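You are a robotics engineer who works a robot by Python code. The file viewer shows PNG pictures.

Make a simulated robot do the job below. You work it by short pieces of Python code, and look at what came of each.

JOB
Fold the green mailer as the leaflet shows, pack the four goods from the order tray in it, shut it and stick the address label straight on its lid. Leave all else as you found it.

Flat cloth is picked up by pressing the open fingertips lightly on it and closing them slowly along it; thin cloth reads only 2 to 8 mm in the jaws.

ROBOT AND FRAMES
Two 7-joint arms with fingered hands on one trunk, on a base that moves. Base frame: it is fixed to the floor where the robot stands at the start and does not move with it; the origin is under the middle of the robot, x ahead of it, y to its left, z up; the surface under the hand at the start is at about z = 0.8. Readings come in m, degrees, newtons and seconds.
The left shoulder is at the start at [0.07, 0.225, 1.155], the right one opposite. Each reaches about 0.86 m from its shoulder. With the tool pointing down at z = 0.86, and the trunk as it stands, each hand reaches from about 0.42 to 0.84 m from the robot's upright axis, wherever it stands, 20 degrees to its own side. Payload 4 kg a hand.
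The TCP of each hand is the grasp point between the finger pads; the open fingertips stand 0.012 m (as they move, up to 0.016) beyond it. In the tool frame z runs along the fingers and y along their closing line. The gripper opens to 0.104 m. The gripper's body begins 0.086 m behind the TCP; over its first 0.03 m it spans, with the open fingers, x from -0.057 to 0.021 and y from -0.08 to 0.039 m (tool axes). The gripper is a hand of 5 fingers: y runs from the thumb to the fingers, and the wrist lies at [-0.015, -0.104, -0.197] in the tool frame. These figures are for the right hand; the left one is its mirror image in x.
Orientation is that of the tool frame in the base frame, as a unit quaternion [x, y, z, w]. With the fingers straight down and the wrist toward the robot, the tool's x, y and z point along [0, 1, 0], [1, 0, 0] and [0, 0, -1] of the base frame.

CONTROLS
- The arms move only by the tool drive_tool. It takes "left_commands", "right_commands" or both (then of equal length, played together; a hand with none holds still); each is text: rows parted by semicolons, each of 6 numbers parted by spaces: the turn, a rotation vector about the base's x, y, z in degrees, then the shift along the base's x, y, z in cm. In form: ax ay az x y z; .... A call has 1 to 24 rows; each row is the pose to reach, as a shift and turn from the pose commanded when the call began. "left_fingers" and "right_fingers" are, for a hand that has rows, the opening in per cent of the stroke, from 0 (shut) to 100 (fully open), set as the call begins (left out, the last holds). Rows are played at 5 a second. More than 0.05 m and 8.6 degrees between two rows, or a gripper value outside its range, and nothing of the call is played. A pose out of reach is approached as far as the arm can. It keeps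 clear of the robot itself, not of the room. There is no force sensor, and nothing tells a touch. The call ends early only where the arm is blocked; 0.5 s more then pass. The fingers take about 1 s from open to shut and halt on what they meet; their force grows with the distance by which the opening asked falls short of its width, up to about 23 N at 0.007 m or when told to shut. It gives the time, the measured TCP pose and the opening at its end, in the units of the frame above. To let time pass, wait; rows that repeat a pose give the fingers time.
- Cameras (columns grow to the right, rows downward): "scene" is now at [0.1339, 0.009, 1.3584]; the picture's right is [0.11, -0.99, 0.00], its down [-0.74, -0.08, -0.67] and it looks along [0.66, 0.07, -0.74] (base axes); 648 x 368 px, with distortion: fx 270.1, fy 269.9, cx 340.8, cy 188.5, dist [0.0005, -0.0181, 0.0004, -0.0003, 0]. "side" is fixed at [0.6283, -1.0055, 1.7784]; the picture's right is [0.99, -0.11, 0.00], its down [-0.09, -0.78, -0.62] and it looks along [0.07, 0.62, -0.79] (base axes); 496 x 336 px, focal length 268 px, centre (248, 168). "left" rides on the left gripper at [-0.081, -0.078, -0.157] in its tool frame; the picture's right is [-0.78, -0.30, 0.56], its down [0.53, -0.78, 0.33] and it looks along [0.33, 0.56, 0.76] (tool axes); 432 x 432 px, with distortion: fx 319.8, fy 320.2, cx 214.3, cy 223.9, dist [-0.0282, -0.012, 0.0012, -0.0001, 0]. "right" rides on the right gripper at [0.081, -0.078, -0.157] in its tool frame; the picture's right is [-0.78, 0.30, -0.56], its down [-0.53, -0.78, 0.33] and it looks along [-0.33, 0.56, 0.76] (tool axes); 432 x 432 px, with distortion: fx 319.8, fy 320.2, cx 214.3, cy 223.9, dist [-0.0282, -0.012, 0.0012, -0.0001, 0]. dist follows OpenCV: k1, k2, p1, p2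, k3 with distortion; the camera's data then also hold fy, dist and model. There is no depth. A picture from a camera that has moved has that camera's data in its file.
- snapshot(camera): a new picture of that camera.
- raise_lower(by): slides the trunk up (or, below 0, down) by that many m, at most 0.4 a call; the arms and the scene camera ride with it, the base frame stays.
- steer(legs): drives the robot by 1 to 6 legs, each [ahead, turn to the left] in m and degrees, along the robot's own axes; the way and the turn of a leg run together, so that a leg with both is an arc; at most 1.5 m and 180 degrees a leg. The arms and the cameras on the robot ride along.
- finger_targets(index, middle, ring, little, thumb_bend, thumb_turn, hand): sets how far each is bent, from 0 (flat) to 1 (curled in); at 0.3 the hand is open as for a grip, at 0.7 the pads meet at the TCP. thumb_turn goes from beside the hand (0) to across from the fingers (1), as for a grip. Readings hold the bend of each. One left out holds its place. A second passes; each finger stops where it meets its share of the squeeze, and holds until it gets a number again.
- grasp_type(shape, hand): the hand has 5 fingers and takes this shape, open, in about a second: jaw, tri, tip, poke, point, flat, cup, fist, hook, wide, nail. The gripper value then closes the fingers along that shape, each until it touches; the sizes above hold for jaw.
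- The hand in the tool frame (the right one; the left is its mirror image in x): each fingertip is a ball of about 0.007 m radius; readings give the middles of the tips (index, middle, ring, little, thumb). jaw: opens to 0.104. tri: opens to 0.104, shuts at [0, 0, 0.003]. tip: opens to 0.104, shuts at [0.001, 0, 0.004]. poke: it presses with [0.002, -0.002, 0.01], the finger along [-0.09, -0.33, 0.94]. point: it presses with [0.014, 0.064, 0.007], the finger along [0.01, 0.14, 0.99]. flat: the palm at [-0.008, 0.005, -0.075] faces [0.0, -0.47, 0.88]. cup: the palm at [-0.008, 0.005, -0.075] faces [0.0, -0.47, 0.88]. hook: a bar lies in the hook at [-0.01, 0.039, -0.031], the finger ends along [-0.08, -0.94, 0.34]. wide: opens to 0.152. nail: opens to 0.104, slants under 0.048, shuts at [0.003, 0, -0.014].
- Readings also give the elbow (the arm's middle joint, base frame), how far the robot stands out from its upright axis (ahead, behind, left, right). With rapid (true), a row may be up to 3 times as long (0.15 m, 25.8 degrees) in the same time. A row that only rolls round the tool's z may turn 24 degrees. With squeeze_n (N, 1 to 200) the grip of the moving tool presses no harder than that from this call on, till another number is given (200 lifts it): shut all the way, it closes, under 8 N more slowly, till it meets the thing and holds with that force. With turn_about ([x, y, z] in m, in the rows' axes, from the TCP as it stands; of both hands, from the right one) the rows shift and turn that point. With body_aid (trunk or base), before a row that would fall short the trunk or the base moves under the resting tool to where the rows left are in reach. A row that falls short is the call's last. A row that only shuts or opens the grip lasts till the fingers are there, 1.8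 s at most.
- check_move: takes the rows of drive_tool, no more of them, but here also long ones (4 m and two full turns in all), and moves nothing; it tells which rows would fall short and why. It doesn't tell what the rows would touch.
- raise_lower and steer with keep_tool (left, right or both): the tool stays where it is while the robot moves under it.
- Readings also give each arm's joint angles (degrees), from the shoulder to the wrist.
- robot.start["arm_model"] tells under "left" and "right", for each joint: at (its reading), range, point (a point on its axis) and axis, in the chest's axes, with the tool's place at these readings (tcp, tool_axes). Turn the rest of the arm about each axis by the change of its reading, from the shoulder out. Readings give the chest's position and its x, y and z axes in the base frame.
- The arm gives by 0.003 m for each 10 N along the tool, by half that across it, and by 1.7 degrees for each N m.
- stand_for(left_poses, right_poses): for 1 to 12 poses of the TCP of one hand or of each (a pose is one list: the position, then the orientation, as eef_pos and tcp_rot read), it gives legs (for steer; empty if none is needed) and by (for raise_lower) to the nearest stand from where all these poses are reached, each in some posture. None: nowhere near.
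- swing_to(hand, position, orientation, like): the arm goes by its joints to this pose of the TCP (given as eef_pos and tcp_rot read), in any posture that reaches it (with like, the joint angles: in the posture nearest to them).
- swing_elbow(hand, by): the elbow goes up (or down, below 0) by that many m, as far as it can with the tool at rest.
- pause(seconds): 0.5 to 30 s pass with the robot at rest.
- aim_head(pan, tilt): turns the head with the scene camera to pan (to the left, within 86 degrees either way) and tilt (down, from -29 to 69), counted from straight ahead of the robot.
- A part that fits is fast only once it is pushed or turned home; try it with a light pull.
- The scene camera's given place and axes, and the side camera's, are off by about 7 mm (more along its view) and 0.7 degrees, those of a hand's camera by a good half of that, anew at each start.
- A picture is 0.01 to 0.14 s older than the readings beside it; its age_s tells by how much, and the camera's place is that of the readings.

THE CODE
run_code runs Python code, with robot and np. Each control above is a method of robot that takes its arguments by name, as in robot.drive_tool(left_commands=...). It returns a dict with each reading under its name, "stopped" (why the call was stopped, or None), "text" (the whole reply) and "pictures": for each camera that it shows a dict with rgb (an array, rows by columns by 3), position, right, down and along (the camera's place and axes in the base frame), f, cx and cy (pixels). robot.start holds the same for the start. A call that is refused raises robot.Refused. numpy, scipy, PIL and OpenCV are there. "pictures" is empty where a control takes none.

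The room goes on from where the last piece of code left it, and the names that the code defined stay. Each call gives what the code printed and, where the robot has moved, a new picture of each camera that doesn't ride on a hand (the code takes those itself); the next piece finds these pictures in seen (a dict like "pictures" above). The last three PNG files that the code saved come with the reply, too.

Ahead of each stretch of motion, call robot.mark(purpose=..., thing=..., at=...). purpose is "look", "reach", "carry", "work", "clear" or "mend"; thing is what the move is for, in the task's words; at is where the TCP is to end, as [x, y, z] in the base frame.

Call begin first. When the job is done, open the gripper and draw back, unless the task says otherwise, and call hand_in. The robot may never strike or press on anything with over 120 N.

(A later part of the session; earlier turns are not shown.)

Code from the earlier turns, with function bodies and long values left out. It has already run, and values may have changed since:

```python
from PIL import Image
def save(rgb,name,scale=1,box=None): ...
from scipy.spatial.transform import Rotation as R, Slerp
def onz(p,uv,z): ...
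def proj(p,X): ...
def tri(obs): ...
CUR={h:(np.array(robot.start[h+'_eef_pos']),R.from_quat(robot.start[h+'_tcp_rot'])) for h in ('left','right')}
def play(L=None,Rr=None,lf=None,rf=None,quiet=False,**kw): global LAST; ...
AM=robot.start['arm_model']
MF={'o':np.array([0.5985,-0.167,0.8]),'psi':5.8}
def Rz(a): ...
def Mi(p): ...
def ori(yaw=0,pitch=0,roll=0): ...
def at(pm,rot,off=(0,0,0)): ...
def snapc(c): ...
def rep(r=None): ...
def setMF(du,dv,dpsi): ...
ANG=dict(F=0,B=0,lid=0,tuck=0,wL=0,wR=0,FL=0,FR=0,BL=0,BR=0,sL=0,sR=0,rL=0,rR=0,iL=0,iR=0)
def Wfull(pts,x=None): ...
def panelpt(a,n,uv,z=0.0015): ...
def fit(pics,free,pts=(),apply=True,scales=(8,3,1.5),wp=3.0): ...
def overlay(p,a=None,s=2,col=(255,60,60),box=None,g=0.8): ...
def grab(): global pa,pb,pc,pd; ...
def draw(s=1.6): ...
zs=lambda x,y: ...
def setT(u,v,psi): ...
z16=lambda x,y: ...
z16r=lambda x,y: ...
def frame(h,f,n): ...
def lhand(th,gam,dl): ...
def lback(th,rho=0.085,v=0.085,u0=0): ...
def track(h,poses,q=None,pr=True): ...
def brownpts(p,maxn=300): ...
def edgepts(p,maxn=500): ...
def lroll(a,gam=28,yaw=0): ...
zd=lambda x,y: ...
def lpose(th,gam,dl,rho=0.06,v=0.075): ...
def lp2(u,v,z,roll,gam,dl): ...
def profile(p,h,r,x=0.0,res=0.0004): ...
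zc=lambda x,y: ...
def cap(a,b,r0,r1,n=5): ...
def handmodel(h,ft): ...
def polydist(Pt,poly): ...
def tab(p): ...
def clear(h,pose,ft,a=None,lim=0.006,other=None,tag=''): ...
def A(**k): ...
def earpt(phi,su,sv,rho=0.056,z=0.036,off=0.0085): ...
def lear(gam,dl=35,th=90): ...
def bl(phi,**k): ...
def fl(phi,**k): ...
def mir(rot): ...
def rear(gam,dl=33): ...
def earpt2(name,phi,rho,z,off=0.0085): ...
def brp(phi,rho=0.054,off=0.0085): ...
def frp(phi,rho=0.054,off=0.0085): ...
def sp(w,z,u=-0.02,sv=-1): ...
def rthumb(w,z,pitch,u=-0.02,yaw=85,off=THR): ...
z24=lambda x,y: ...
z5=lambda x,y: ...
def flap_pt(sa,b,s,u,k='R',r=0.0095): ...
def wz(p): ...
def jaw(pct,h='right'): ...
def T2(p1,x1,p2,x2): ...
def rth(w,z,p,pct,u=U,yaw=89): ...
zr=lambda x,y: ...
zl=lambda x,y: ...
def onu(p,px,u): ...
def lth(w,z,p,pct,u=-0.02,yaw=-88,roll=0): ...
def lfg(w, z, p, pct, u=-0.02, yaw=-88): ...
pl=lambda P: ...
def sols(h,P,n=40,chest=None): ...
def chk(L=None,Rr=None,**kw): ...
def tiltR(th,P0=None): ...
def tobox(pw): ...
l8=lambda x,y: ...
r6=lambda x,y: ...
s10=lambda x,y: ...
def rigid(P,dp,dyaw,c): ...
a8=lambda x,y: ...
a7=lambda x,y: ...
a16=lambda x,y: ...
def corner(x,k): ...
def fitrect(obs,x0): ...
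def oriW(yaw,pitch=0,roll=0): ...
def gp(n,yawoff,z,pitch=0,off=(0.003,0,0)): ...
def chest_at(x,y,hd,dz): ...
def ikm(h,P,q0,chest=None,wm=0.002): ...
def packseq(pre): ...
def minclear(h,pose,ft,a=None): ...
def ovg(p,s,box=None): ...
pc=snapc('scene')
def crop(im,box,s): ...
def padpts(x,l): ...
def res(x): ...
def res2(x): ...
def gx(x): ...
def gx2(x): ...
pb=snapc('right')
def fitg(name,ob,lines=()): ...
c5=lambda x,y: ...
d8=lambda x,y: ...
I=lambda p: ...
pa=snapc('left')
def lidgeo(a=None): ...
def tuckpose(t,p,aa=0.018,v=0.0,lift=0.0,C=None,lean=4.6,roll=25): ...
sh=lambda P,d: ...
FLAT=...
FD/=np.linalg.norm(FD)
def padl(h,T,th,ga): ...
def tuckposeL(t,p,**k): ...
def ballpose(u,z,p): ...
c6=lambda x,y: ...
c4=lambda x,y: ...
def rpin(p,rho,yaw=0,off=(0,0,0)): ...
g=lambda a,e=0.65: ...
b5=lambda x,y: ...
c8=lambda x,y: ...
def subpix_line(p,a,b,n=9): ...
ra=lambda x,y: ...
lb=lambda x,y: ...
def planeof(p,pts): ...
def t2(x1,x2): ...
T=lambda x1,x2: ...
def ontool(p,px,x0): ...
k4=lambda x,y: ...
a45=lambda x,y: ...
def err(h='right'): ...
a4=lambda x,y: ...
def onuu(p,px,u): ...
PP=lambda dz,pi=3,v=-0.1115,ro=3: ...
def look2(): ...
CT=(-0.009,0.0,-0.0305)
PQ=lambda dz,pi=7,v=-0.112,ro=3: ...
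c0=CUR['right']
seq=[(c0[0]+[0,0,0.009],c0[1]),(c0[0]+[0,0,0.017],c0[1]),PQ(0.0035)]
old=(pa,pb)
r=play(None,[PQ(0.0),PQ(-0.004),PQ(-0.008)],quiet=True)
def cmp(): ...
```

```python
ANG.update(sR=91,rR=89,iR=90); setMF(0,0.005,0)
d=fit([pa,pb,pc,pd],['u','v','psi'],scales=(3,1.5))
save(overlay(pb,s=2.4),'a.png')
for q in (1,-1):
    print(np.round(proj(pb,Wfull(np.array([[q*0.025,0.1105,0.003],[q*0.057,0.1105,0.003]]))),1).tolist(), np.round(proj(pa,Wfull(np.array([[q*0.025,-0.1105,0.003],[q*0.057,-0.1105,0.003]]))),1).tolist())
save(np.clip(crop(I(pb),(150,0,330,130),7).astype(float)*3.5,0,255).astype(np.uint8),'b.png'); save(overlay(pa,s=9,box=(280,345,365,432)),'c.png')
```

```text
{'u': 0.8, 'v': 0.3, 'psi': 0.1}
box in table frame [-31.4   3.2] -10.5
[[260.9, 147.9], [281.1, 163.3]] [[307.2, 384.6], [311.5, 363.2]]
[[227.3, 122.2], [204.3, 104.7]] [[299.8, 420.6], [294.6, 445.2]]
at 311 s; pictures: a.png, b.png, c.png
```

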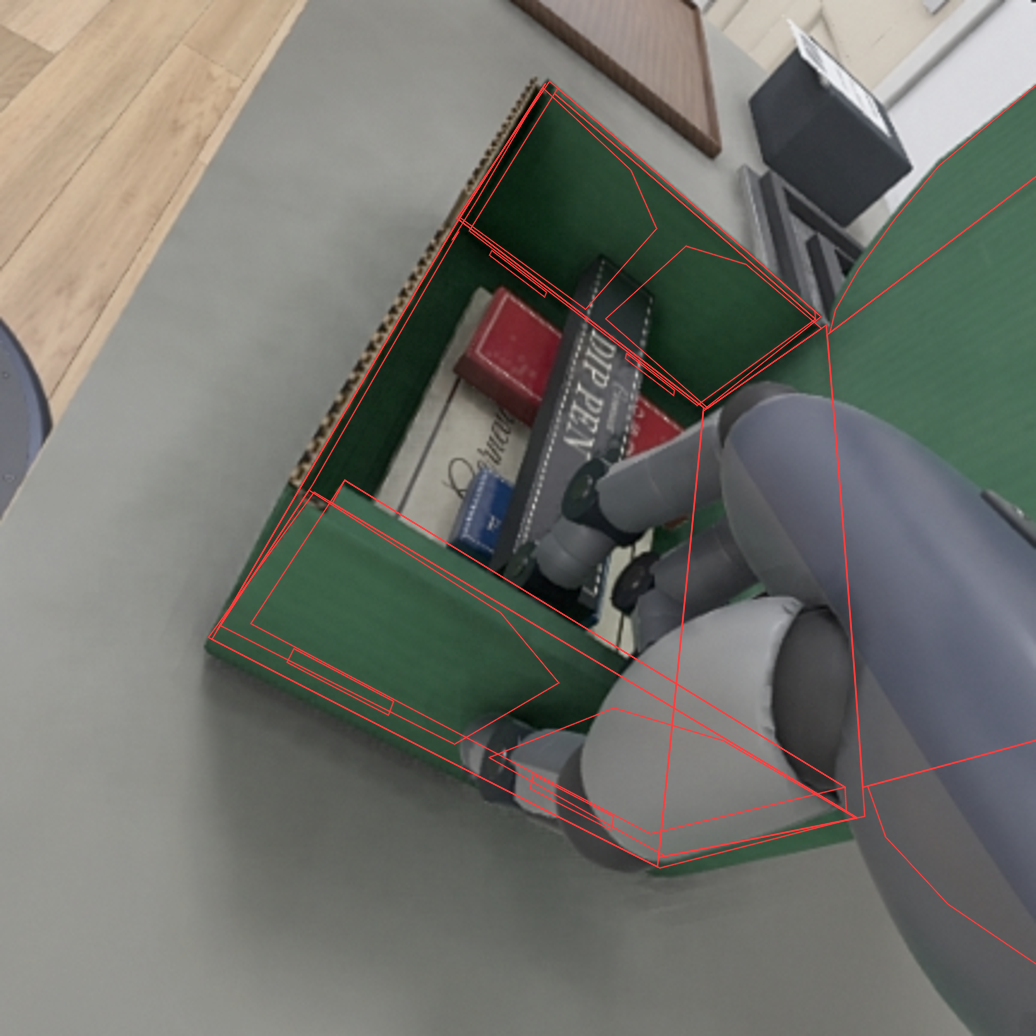

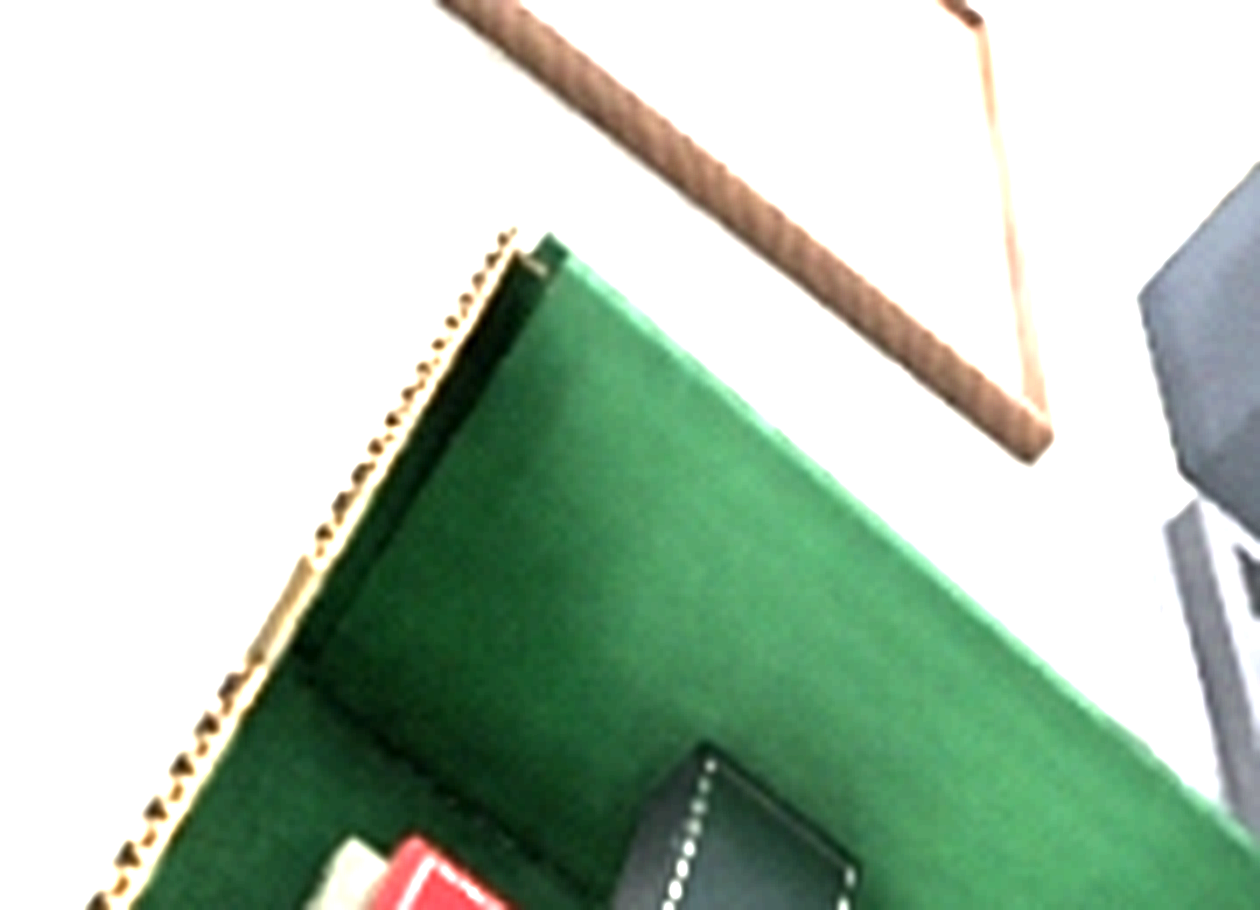

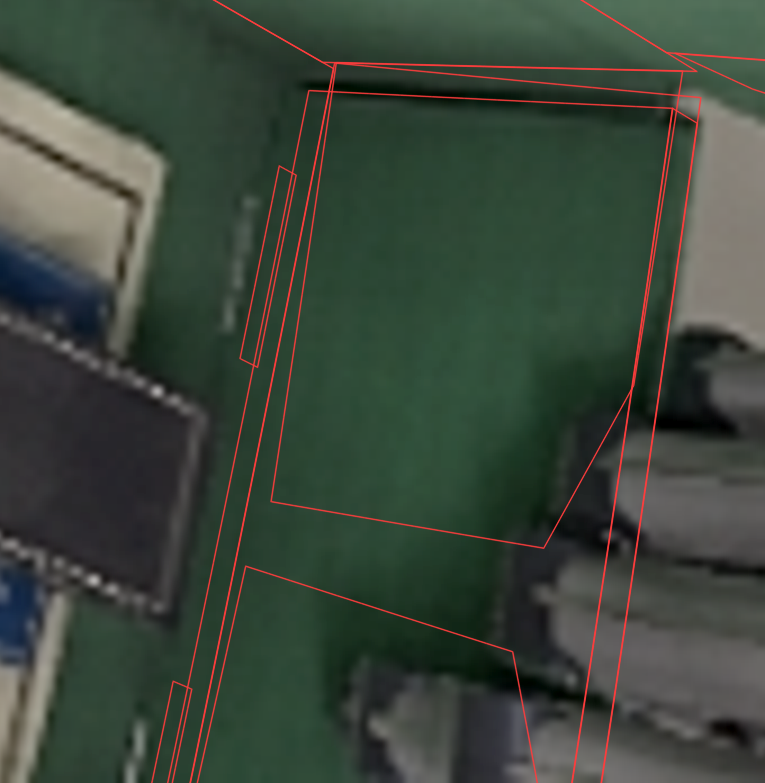

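```python
import os,time
for f in sorted(os.listdir('.')):
    if f.endswith('.png'): print(f,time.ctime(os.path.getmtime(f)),Image.open(f).size)
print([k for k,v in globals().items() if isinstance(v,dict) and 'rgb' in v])
Image.open('l2.png').save('a.png'); Image.open('r.png').save('b.png')
from scipy.ndimage import gaussian_filter
acc=np.mean([snapc('left')['rgb'].astype(float) for i in range(12)],0)
im=Image.fromarray(np.clip(acc*2.2,0,255).astype(np.uint8)); save(crop(im,(280,345,340,432),12),'c.png')
```

```text
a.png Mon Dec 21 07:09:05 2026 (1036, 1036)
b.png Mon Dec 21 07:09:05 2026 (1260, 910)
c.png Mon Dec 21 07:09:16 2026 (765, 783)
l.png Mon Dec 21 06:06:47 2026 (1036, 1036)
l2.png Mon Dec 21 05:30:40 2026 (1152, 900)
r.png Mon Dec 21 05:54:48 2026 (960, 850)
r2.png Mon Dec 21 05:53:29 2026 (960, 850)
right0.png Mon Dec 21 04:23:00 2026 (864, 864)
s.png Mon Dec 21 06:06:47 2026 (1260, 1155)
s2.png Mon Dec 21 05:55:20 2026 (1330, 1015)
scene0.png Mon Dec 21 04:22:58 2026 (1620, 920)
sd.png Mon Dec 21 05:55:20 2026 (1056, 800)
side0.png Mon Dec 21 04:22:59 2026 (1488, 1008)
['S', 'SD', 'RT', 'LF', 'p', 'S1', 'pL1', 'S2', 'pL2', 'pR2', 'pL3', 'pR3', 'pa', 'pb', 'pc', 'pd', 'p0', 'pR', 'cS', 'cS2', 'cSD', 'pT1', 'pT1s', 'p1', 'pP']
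at 311 s; pictures: a.png, b.png, c.png
```

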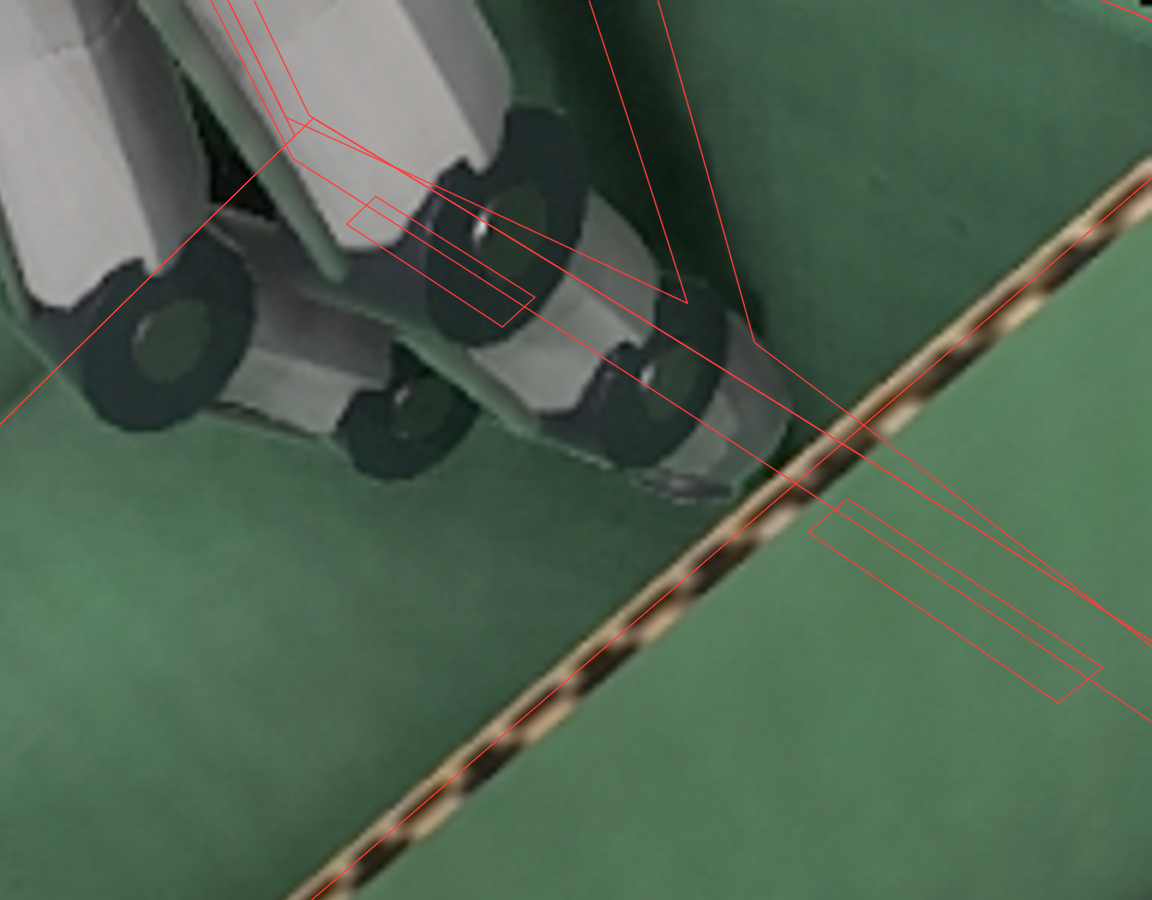

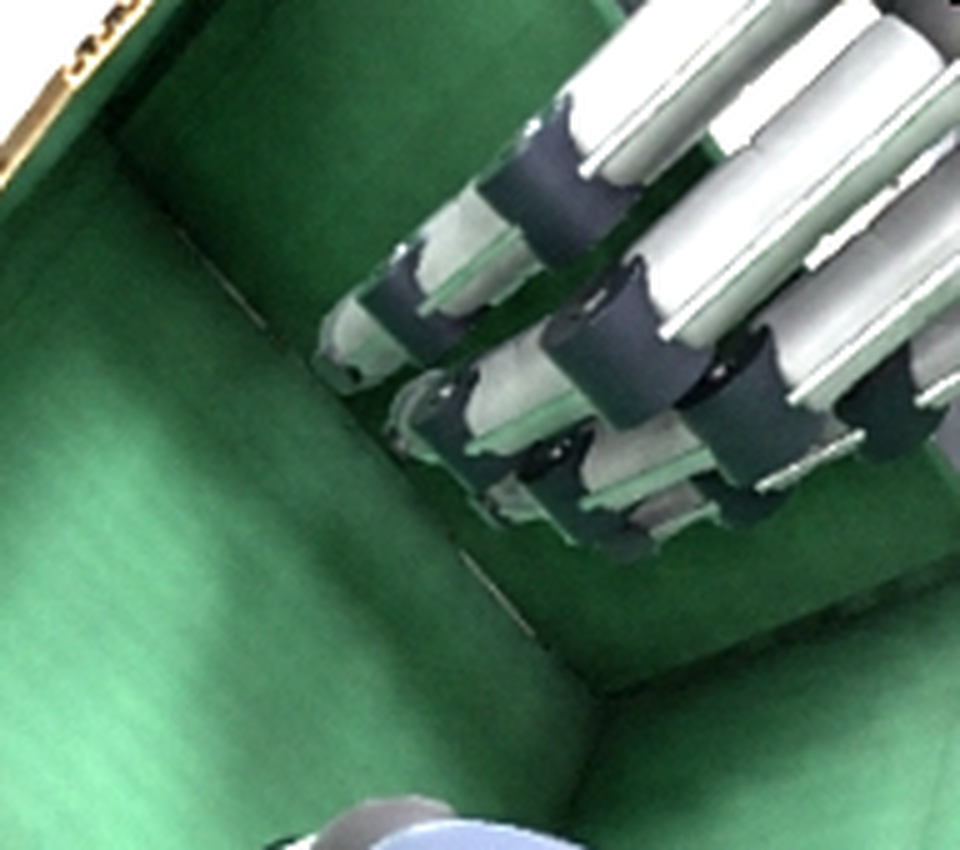

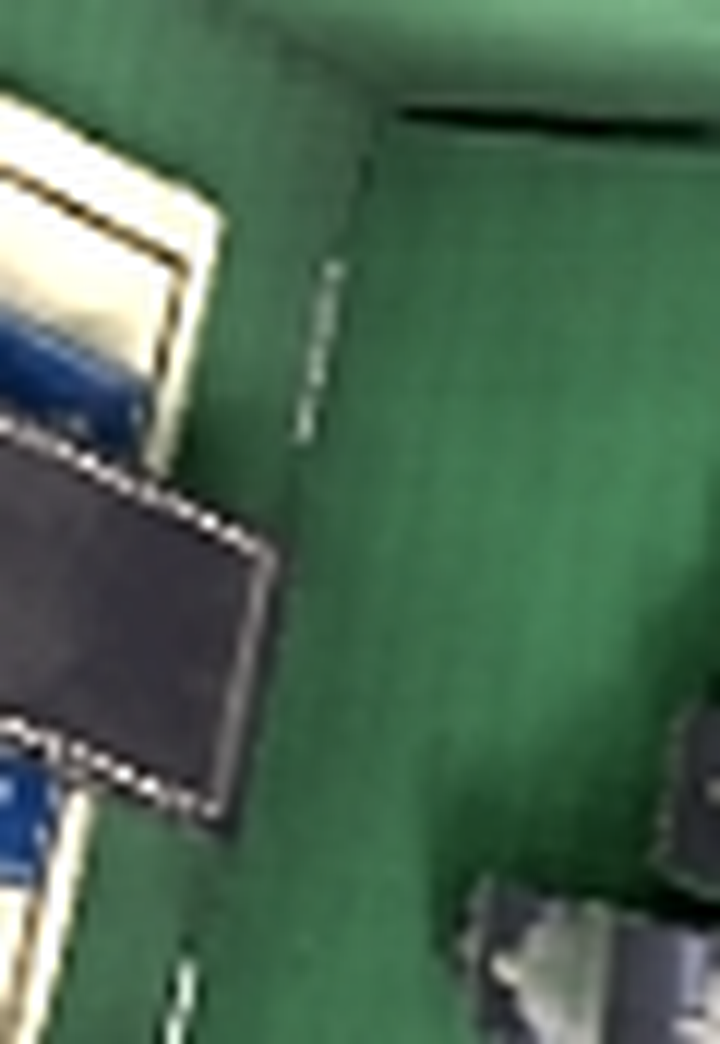

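```python
old=(pa,pb)
r=robot.finger_targets(index=0.60,thumb_bend=0.58,hand='right'); LAST=r
r=play(None,[PQ(-0.005),PQ(-0.002),PQ(0.001),PQ(0.0035),PQ(0.007)],quiet=True); err(); rep(); cmp()
```

```text
right at [ -10.8 -109.5   54.1] err mm [ 0.6 -1.1 -0.1] deg [-0.   0.2 -0.3]
left tips M [[52.8, 226.6, 200.6], [44.5, 228.8, 186.6], [-24.5, 186.7, 234.3]] tool [[-6.1, 46.0, 3.0], [10.3, 46.2, 4.2], [0.1, -47.1, 3.9]] [0.4, 0.4, 0.4, 0.43, 0.39, 0.99]
right tips M [[-17.9, -90.8, 55.2], [1.8, -124.5, 110.3], [-9.3, -134.2, 48.1]] tool [[7.1, 18.6, 1.6], [-9.5, -8.0, -58.2], [-1.8, -25.3, 2.9]] [0.62, 1.0, 1.0, 1.0, 0.58, 1.0]
at 314 s; pictures: scene, side, a.png, b.png
```

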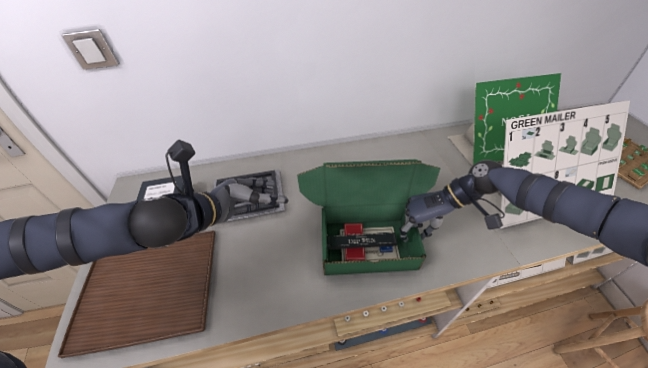

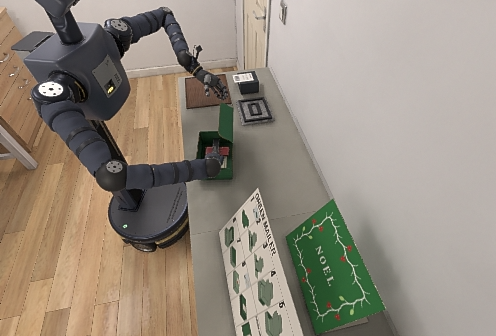

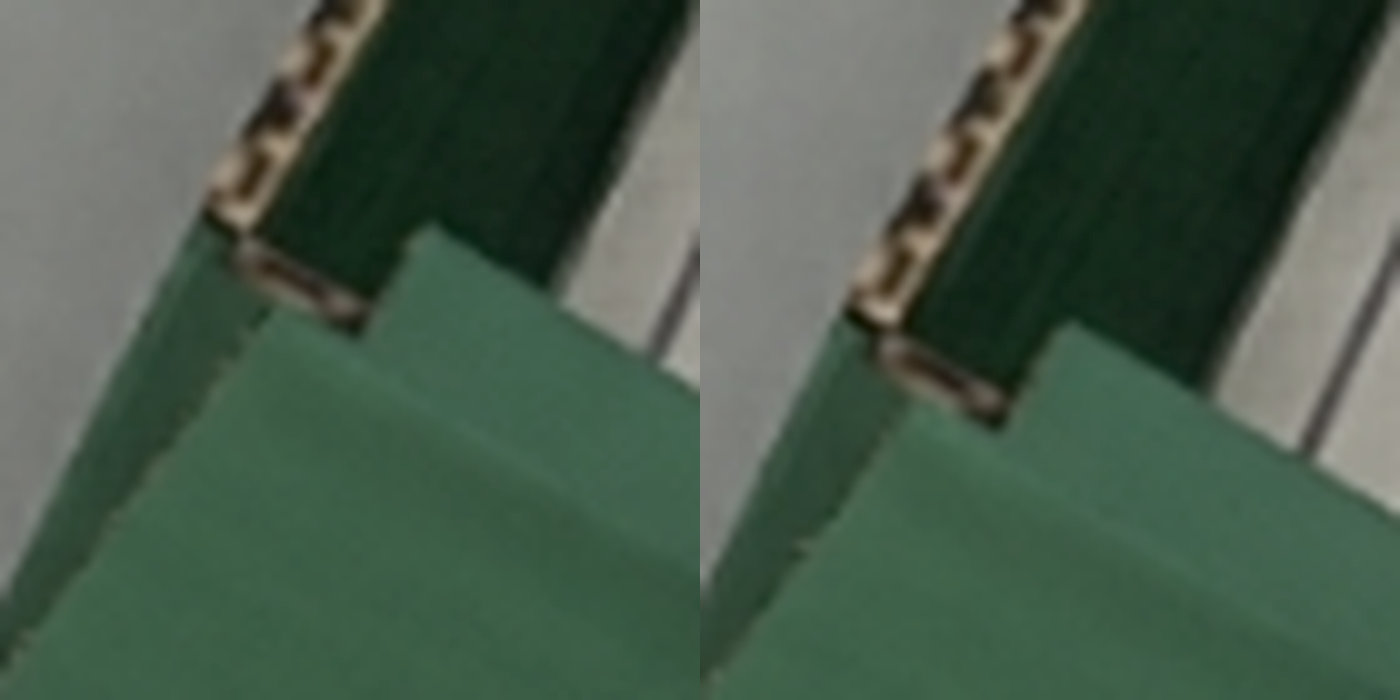

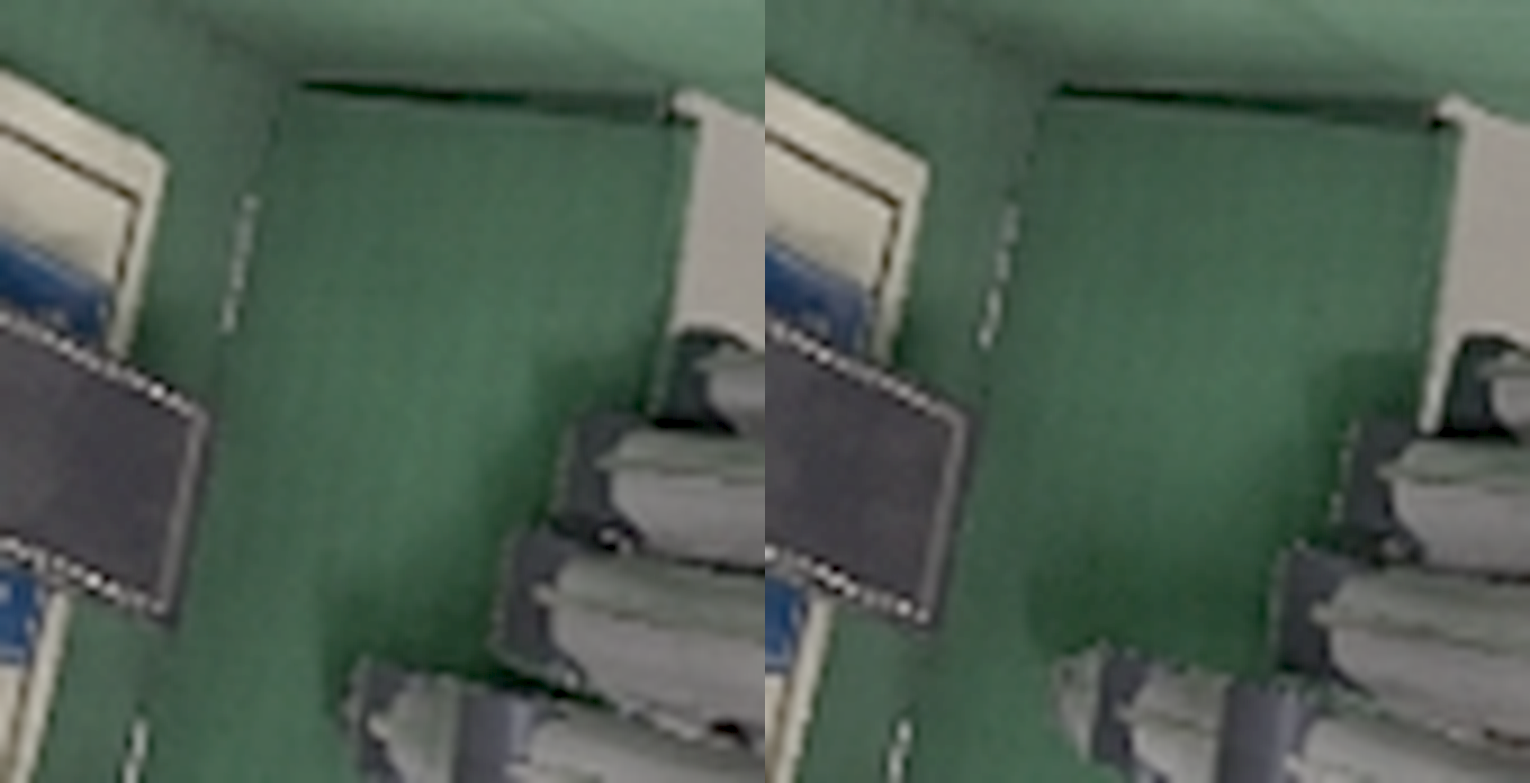

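```python
ANG.update(sR=90.5,rR=89,iR=90); grab()
d=fit([pa,pb,pc,pd],['u','v','psi','B','lid','tuck'],scales=(3,1.5))
save(g(crop(I(pb),(170,80,310,290),5),0.6),'a.png'); save(g(crop(I(pa),(190,310,330,432),8),0.6),'b.png'); save(g(crop(I(pc),(315,195,435,280),10),0.6),'c.png')
```

```text
{'u': -0.4, 'v': 0.1, 'psi': 0.1, 'B': 89.5, 'lid': -3.5, 'tuck': 58.4}
box in table frame [-31.7   3.4] -10.4
at 314 s; pictures: a.png, b.png, c.png
```

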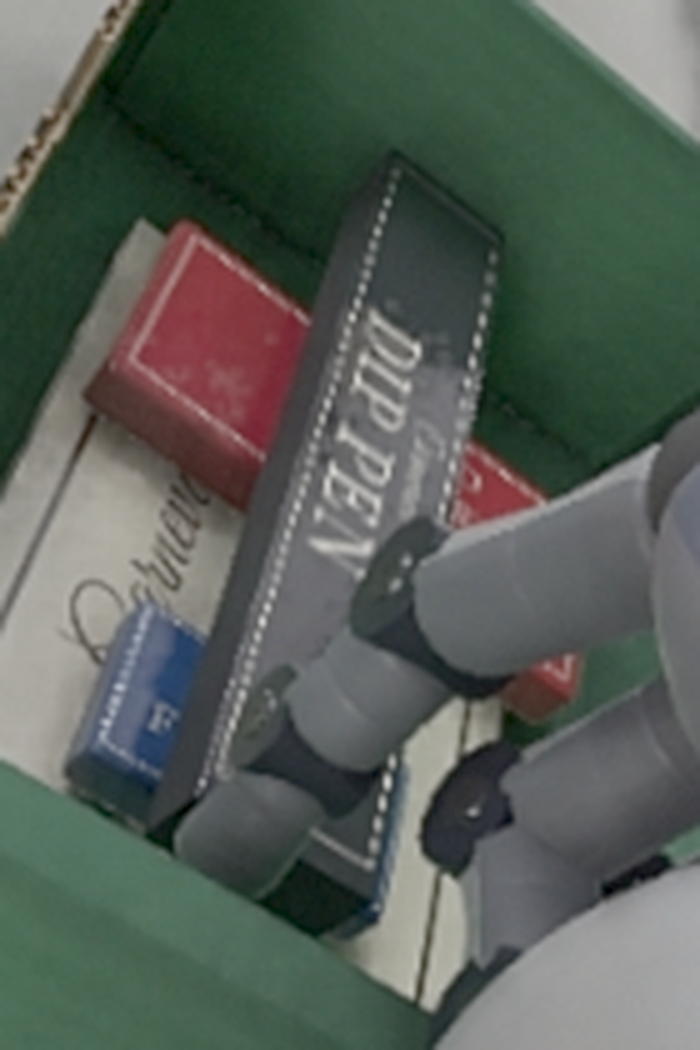

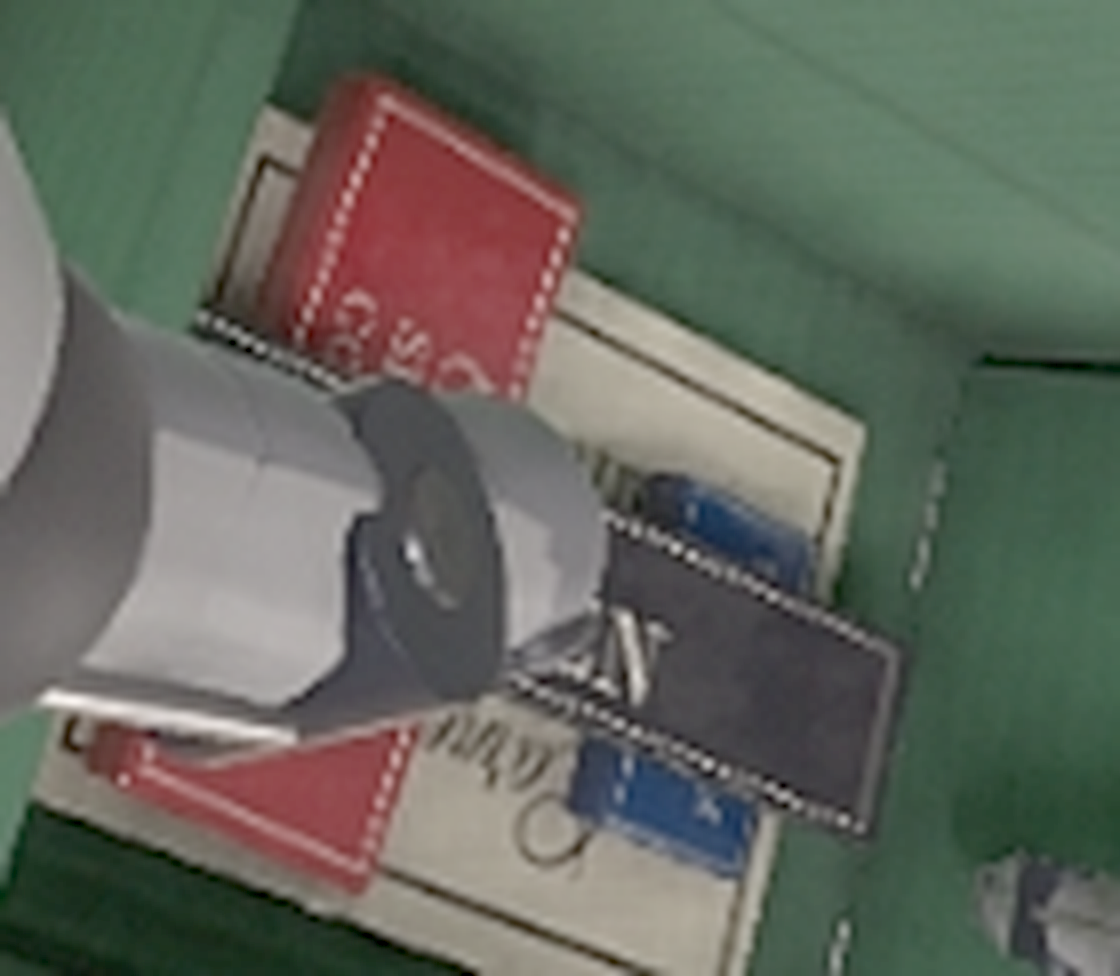

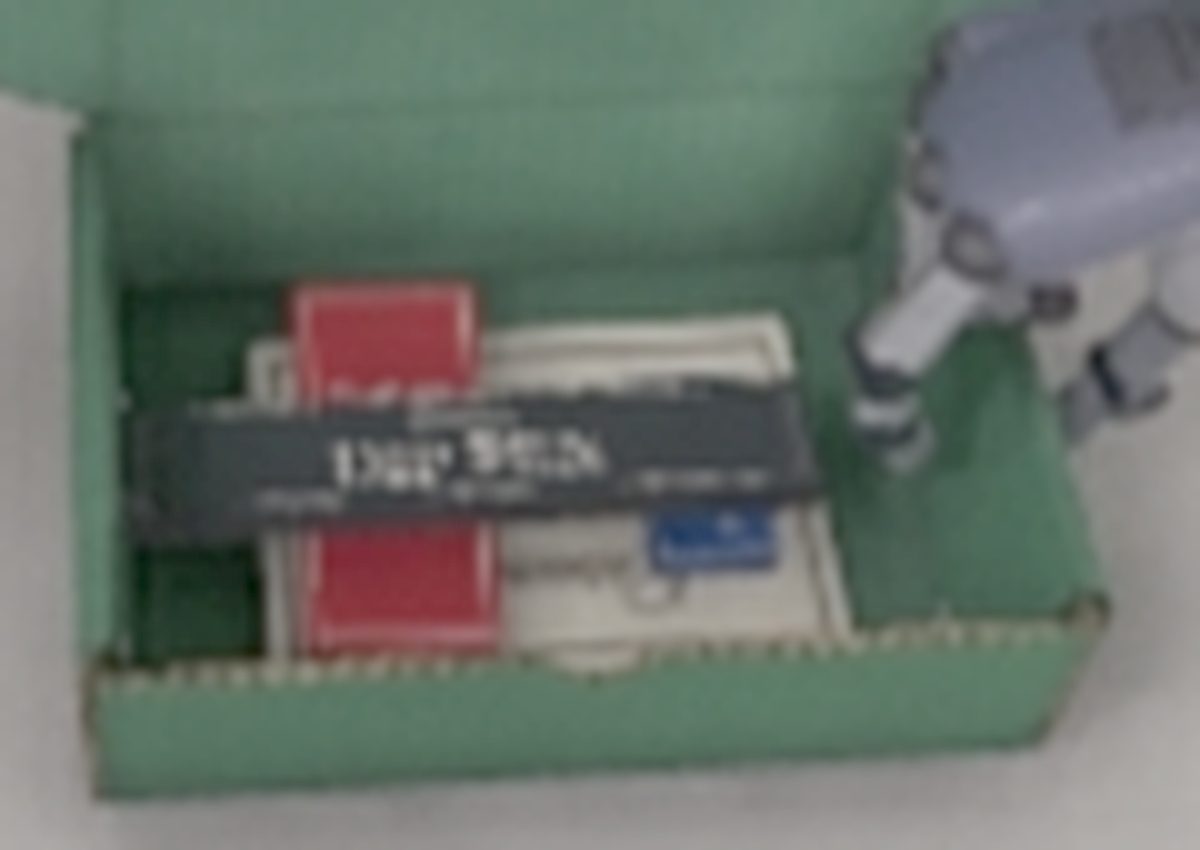

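```python
fb=lambda x,y:(170+x/5-0.5,80+y/5-0.5); fa=lambda x,y:(190+x/8-0.5,310+y/8-0.5); fc=lambda x,y:(315+x/10-0.5,195+y/10-0.5)
for nm,obs in (('pen RF',[(pb,fb(372,868)),(pa,fa(897,650))]),('pen RN',[(pb,fb(197,795)),(pa,fa(862,828))]),('red RN',[(pb,fb(128,358)),(pa,fa(367,872))]),('red RF',[(pb,fb(568,677)),(pa,fa(575,212))]),('red LN',[(pb,fb(196,232)),(pa,fa(140,770))]),('pad LN',[(pb,fb(142,220)),(pc,fc(265,680))])):
    X,res=tri(obs); print(nm,np.round(Mi(X)*1000,1),np.round(res,1))
for px in (fb(395,155),fb(505,242)): print(np.round(Mi(onz(pb,px,0.836))*1000,1))
for px in (fa(866,425),fa(268,105)): print('pad',np.round(Mi(onz(pa,px,0.809))*1000,1))
```

```text
pen RF [ 11.4 -66.4  37.1] [[-2.2 -1.2]
 [ 0.9 -1.1]]
pen RN [-16.8 -69.4  34.3] [[-1.4 -0.8]
 [ 0.5 -0.8]]
red RN [-49.1  17.8  22.5] [[-1.1 -0.8]
 [ 0.4 -1. ]]
red RF [54.6 13.3 23.1] [[-1.5 -0.7]
 [ 0.8 -0.9]]
red LN [-47.2  62.2  22.5] [[-1.1 -0.9]
 [ 0.6 -1.2]]
pad LN [-52.1  75.5   9.6] [[2.2 0.3]
 [0.2 0.9]]
[-15.9 110.   36. ]
[ 15.3 109.7  36. ]
pad [ 47.8 -76.2   9. ]
pad [48.2 69.4  9. ]
at 314 s; pictures: none, as the robot has not moved
```

```python
ANG.update(B=88.5,lid=-1,tuck=55)
ft=np.array(LAST['right_fingertips'])
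for yaw,pi,ro in ((90,0,3),(75,0,0),(60,0,0),(60,-2,0),(45,-2,0)):
    o=ori(yaw,pi,ro); mid_=(ft[0]+ft[4])/2
    for v in (-0.02,-0.04):
        P=at((-0.002,v,0.042),o,mid_); clear('right',P,ft,lim=0.025,tag='%d %d %.2f'%(yaw,pi,v))
    print('   tips',np.round(Mi(P[0]+P[1].apply(ft[[0,4]]))*1000,1).tolist())
print(FLAT,FD); WR=padl('right',(0.085,0.285,0.17),20,35); print(np.round(Mi(WR[0])*1000), np.degrees((WR[1]*ori(60,0).inv()).magnitude()),np.degrees((WR[1]*ori(90,0).inv()).magnitude()))
print(np.round((Rz(-MF['psi'])*WR[1]).as_matrix(),2))
```

```text
90 0 -0.02 lid/lit 19; lid/palm 17; lid/wrist 14; tuck/wrist -17; wR/wrist 16
90 0 -0.04 lid/lit 19; lid/palm 17; lid/wrist 19; tuck/wrist -2; wR/wrist 16
   tips [[-6.4, -18.1, 42.9], [2.4, -62.0, 41.1]]
75 0 -0.02 lid/lit 19; lid/palm 16; tuck/wrist 10
75 0 -0.04 lid/lit 19; lid/palm 16; tuck/wrist 21
   tips [[-0.6, -17.6, 42.6], [-3.4, -62.4, 41.3]]
60 0 -0.02 lid/lit 18; lid/palm 15
60 0 -0.04 lid/lit 18; lid/palm 15
   tips [[5.1, -18.8, 42.6], [-9.1, -61.2, 41.3]]
60 -2 -0.02 B/lit 25; lid/lit 16; lid/palm 14
60 -2 -0.04 B/lit 25; lid/lit 16; lid/palm 14
   tips [[5.1, -18.8, 41.9], [-9.1, -61.2, 42.1]]
45 -2 -0.02 lid/ring 23; lid/lit 18; lid/palm 16
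45 -2 -0.04 lid/ring 23; lid/lit 18; lid/palm 16
   tips [[10.4, -21.3, 41.9], [-14.4, -58.7, 42.1]]
{'right': array([[ 0.018,  0.098, -0.021],
       [-0.011,  0.106, -0.019],
       [-0.035,  0.098, -0.02 ],
       [-0.054,  0.078, -0.03 ],
       [ 0.042,  0.   , -0.06 ]]), 'left': array([[-0.018,  0.098, -0.021],
       [ 0.011,  0.106, -0.019],
       [ 0.035,  0.098, -0.02 ],
       [ 0.054,  0.078, -0.03 ],
       [-0.042,  0.   , -0.06 ]])} [0.     0.7302 0.6832]
[  12. -220.  216.] 118.61206586839229 142.39793342208262
[[ 0.54  0.8   0.28]
 [ 0.2  -0.44  0.88]
 [ 0.82 -0.42 -0.39]]
at 314 s; pictures: none, as the robot has not moved
```

```python
PN=lambda v,z,yaw=72,pi=-2.5:at((-0.002,v,z),ori(yaw,pi,0),mid_)
c0=CUR['right']
seq=[(c0[0]+[0,0,0.02],c0[1]),(c0[0]+Rz(MF['psi']).apply([0,0.001,0.041]),ori(88,5,2)),PN(-0.092,0.098,82,2),PN(-0.058,0.096,76,-1),PN(-0.03,0.078),PN(-0.022,0.056),PN(-0.021,0.046),PN(-0.021,0.0415)]
for i,P in enumerate(seq): clear('right',P,ft,lim=0.009,tag=str(i))
chk(None,seq)
robot.mark(purpose='mend',thing='pen box (slide it off the left wall)',at=PN(-0.04,0.0415)[0].tolist())
r=play(None,seq,quiet=True); err(); rep(); grab()
save(g(crop(I(pb),(100,80,340,380),3.5),0.6),'a.png'); save(g(crop(I(pa),(190,310,350,432),7),0.6),'b.png')
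```

```text
0 sR/thT 6; rR/thT 7
1 
2 
3 
4 tuck/wrist 5
5 tuck/wrist 6
6 tuck/wrist 7
7 tuck/wrist 8
every row is in reach
right at [  1.3 -16.8  48.9] err mm [-0.3  1.7  5.3] deg [ 0.7 -0.2  0.1]
left tips M [[53.4, 226.2, 201.8], [45.1, 228.4, 187.9], [-24.0, 186.3, 235.4]] tool [[-6.1, 46.0, 3.0], [10.3, 46.2, 4.2], [0.1, -47.1, 3.9]] [0.4, 0.4, 0.4, 0.43, 0.39, 0.99]
right tips M [[1.1, 1.6, 45.1], [8.9, -24.8, 107.4], [-5.2, -39.5, 46.4]] tool [[5.8, 17.6, 3.3], [-9.7, -7.0, -58.3], [-0.8, -23.5, 3.2]] [0.63, 1.0, 1.0, 1.0, 0.58, 1.0]
at 316 s; pictures: scene, side, a.png, b.png
```

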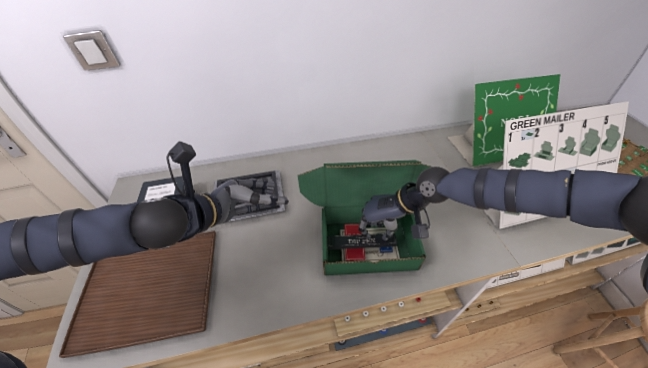

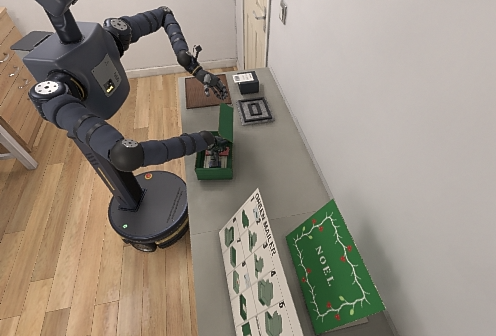

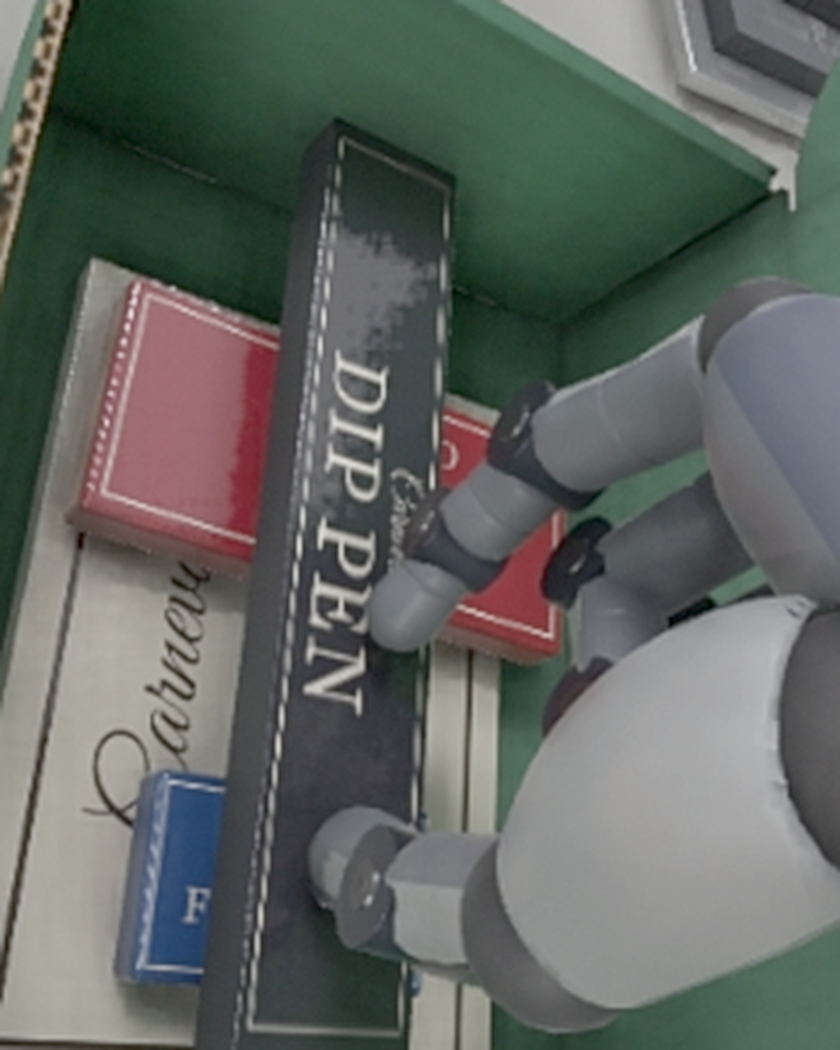

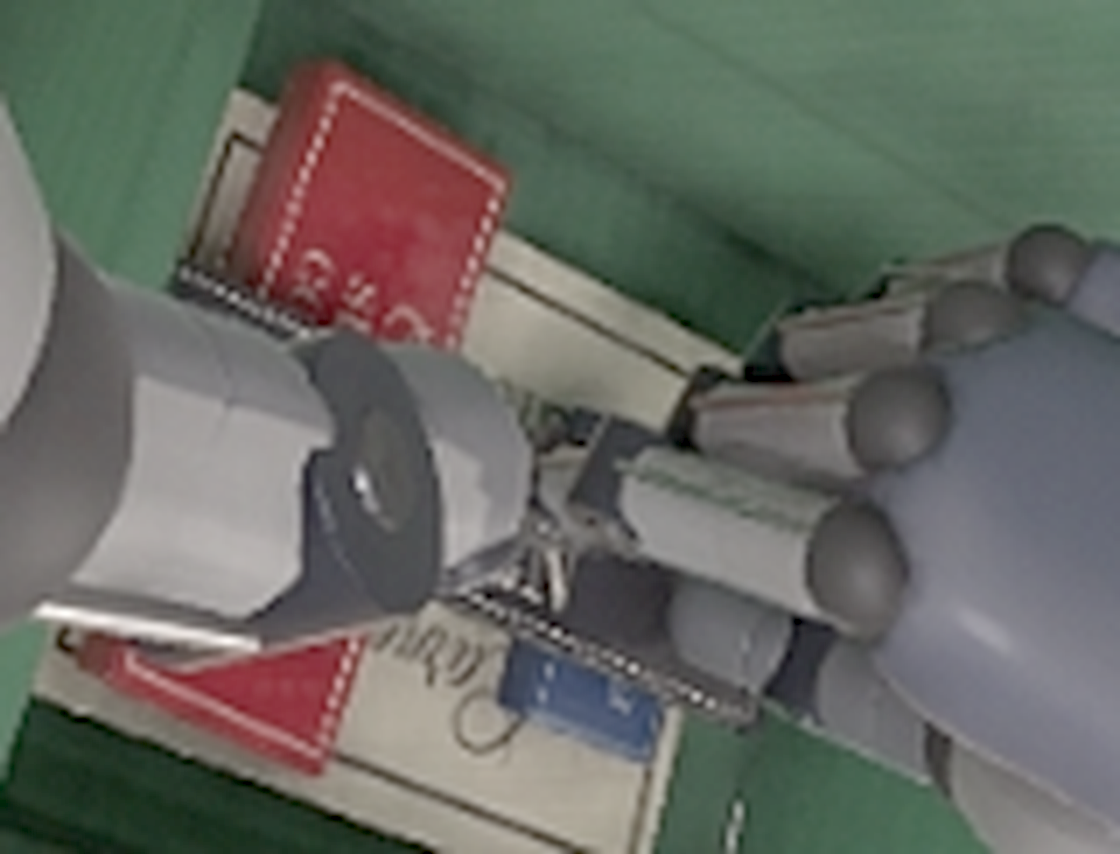

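```python
s_=robot.snapshot(camera='side'); print([k for k in s_]); print(s_['text'][:600])
if 'right_eef_pos' in s_: print(np.round(Mi(np.array(s_['right_eef_pos']))*1000,1),s_['right_fingertips'])
print(np.round(LAST['right_joint angles']),AM['right']['range'])
grab(); print(np.round(Mi(pb['position']-R.from_quat(LAST['right_tcp_rot']).apply([0.081,-0.078,-0.157]))*1000,1))
draw()
```

```text
['stopped', 'text', 'taken', 'pictures']
taken
[  82.   29. -113.   86.  107.  -32.  -38.] [[-66.0, 170.0], [-23.0, 147.0], [-147.0, 147.0], [2.0, 144.0], [-164.0, 164.0], [-115.0, 115.0], [-172.0, 172.0]]
[  1.1 -17.3  47.3]
at 316 s; pictures: a.png, b.png
```

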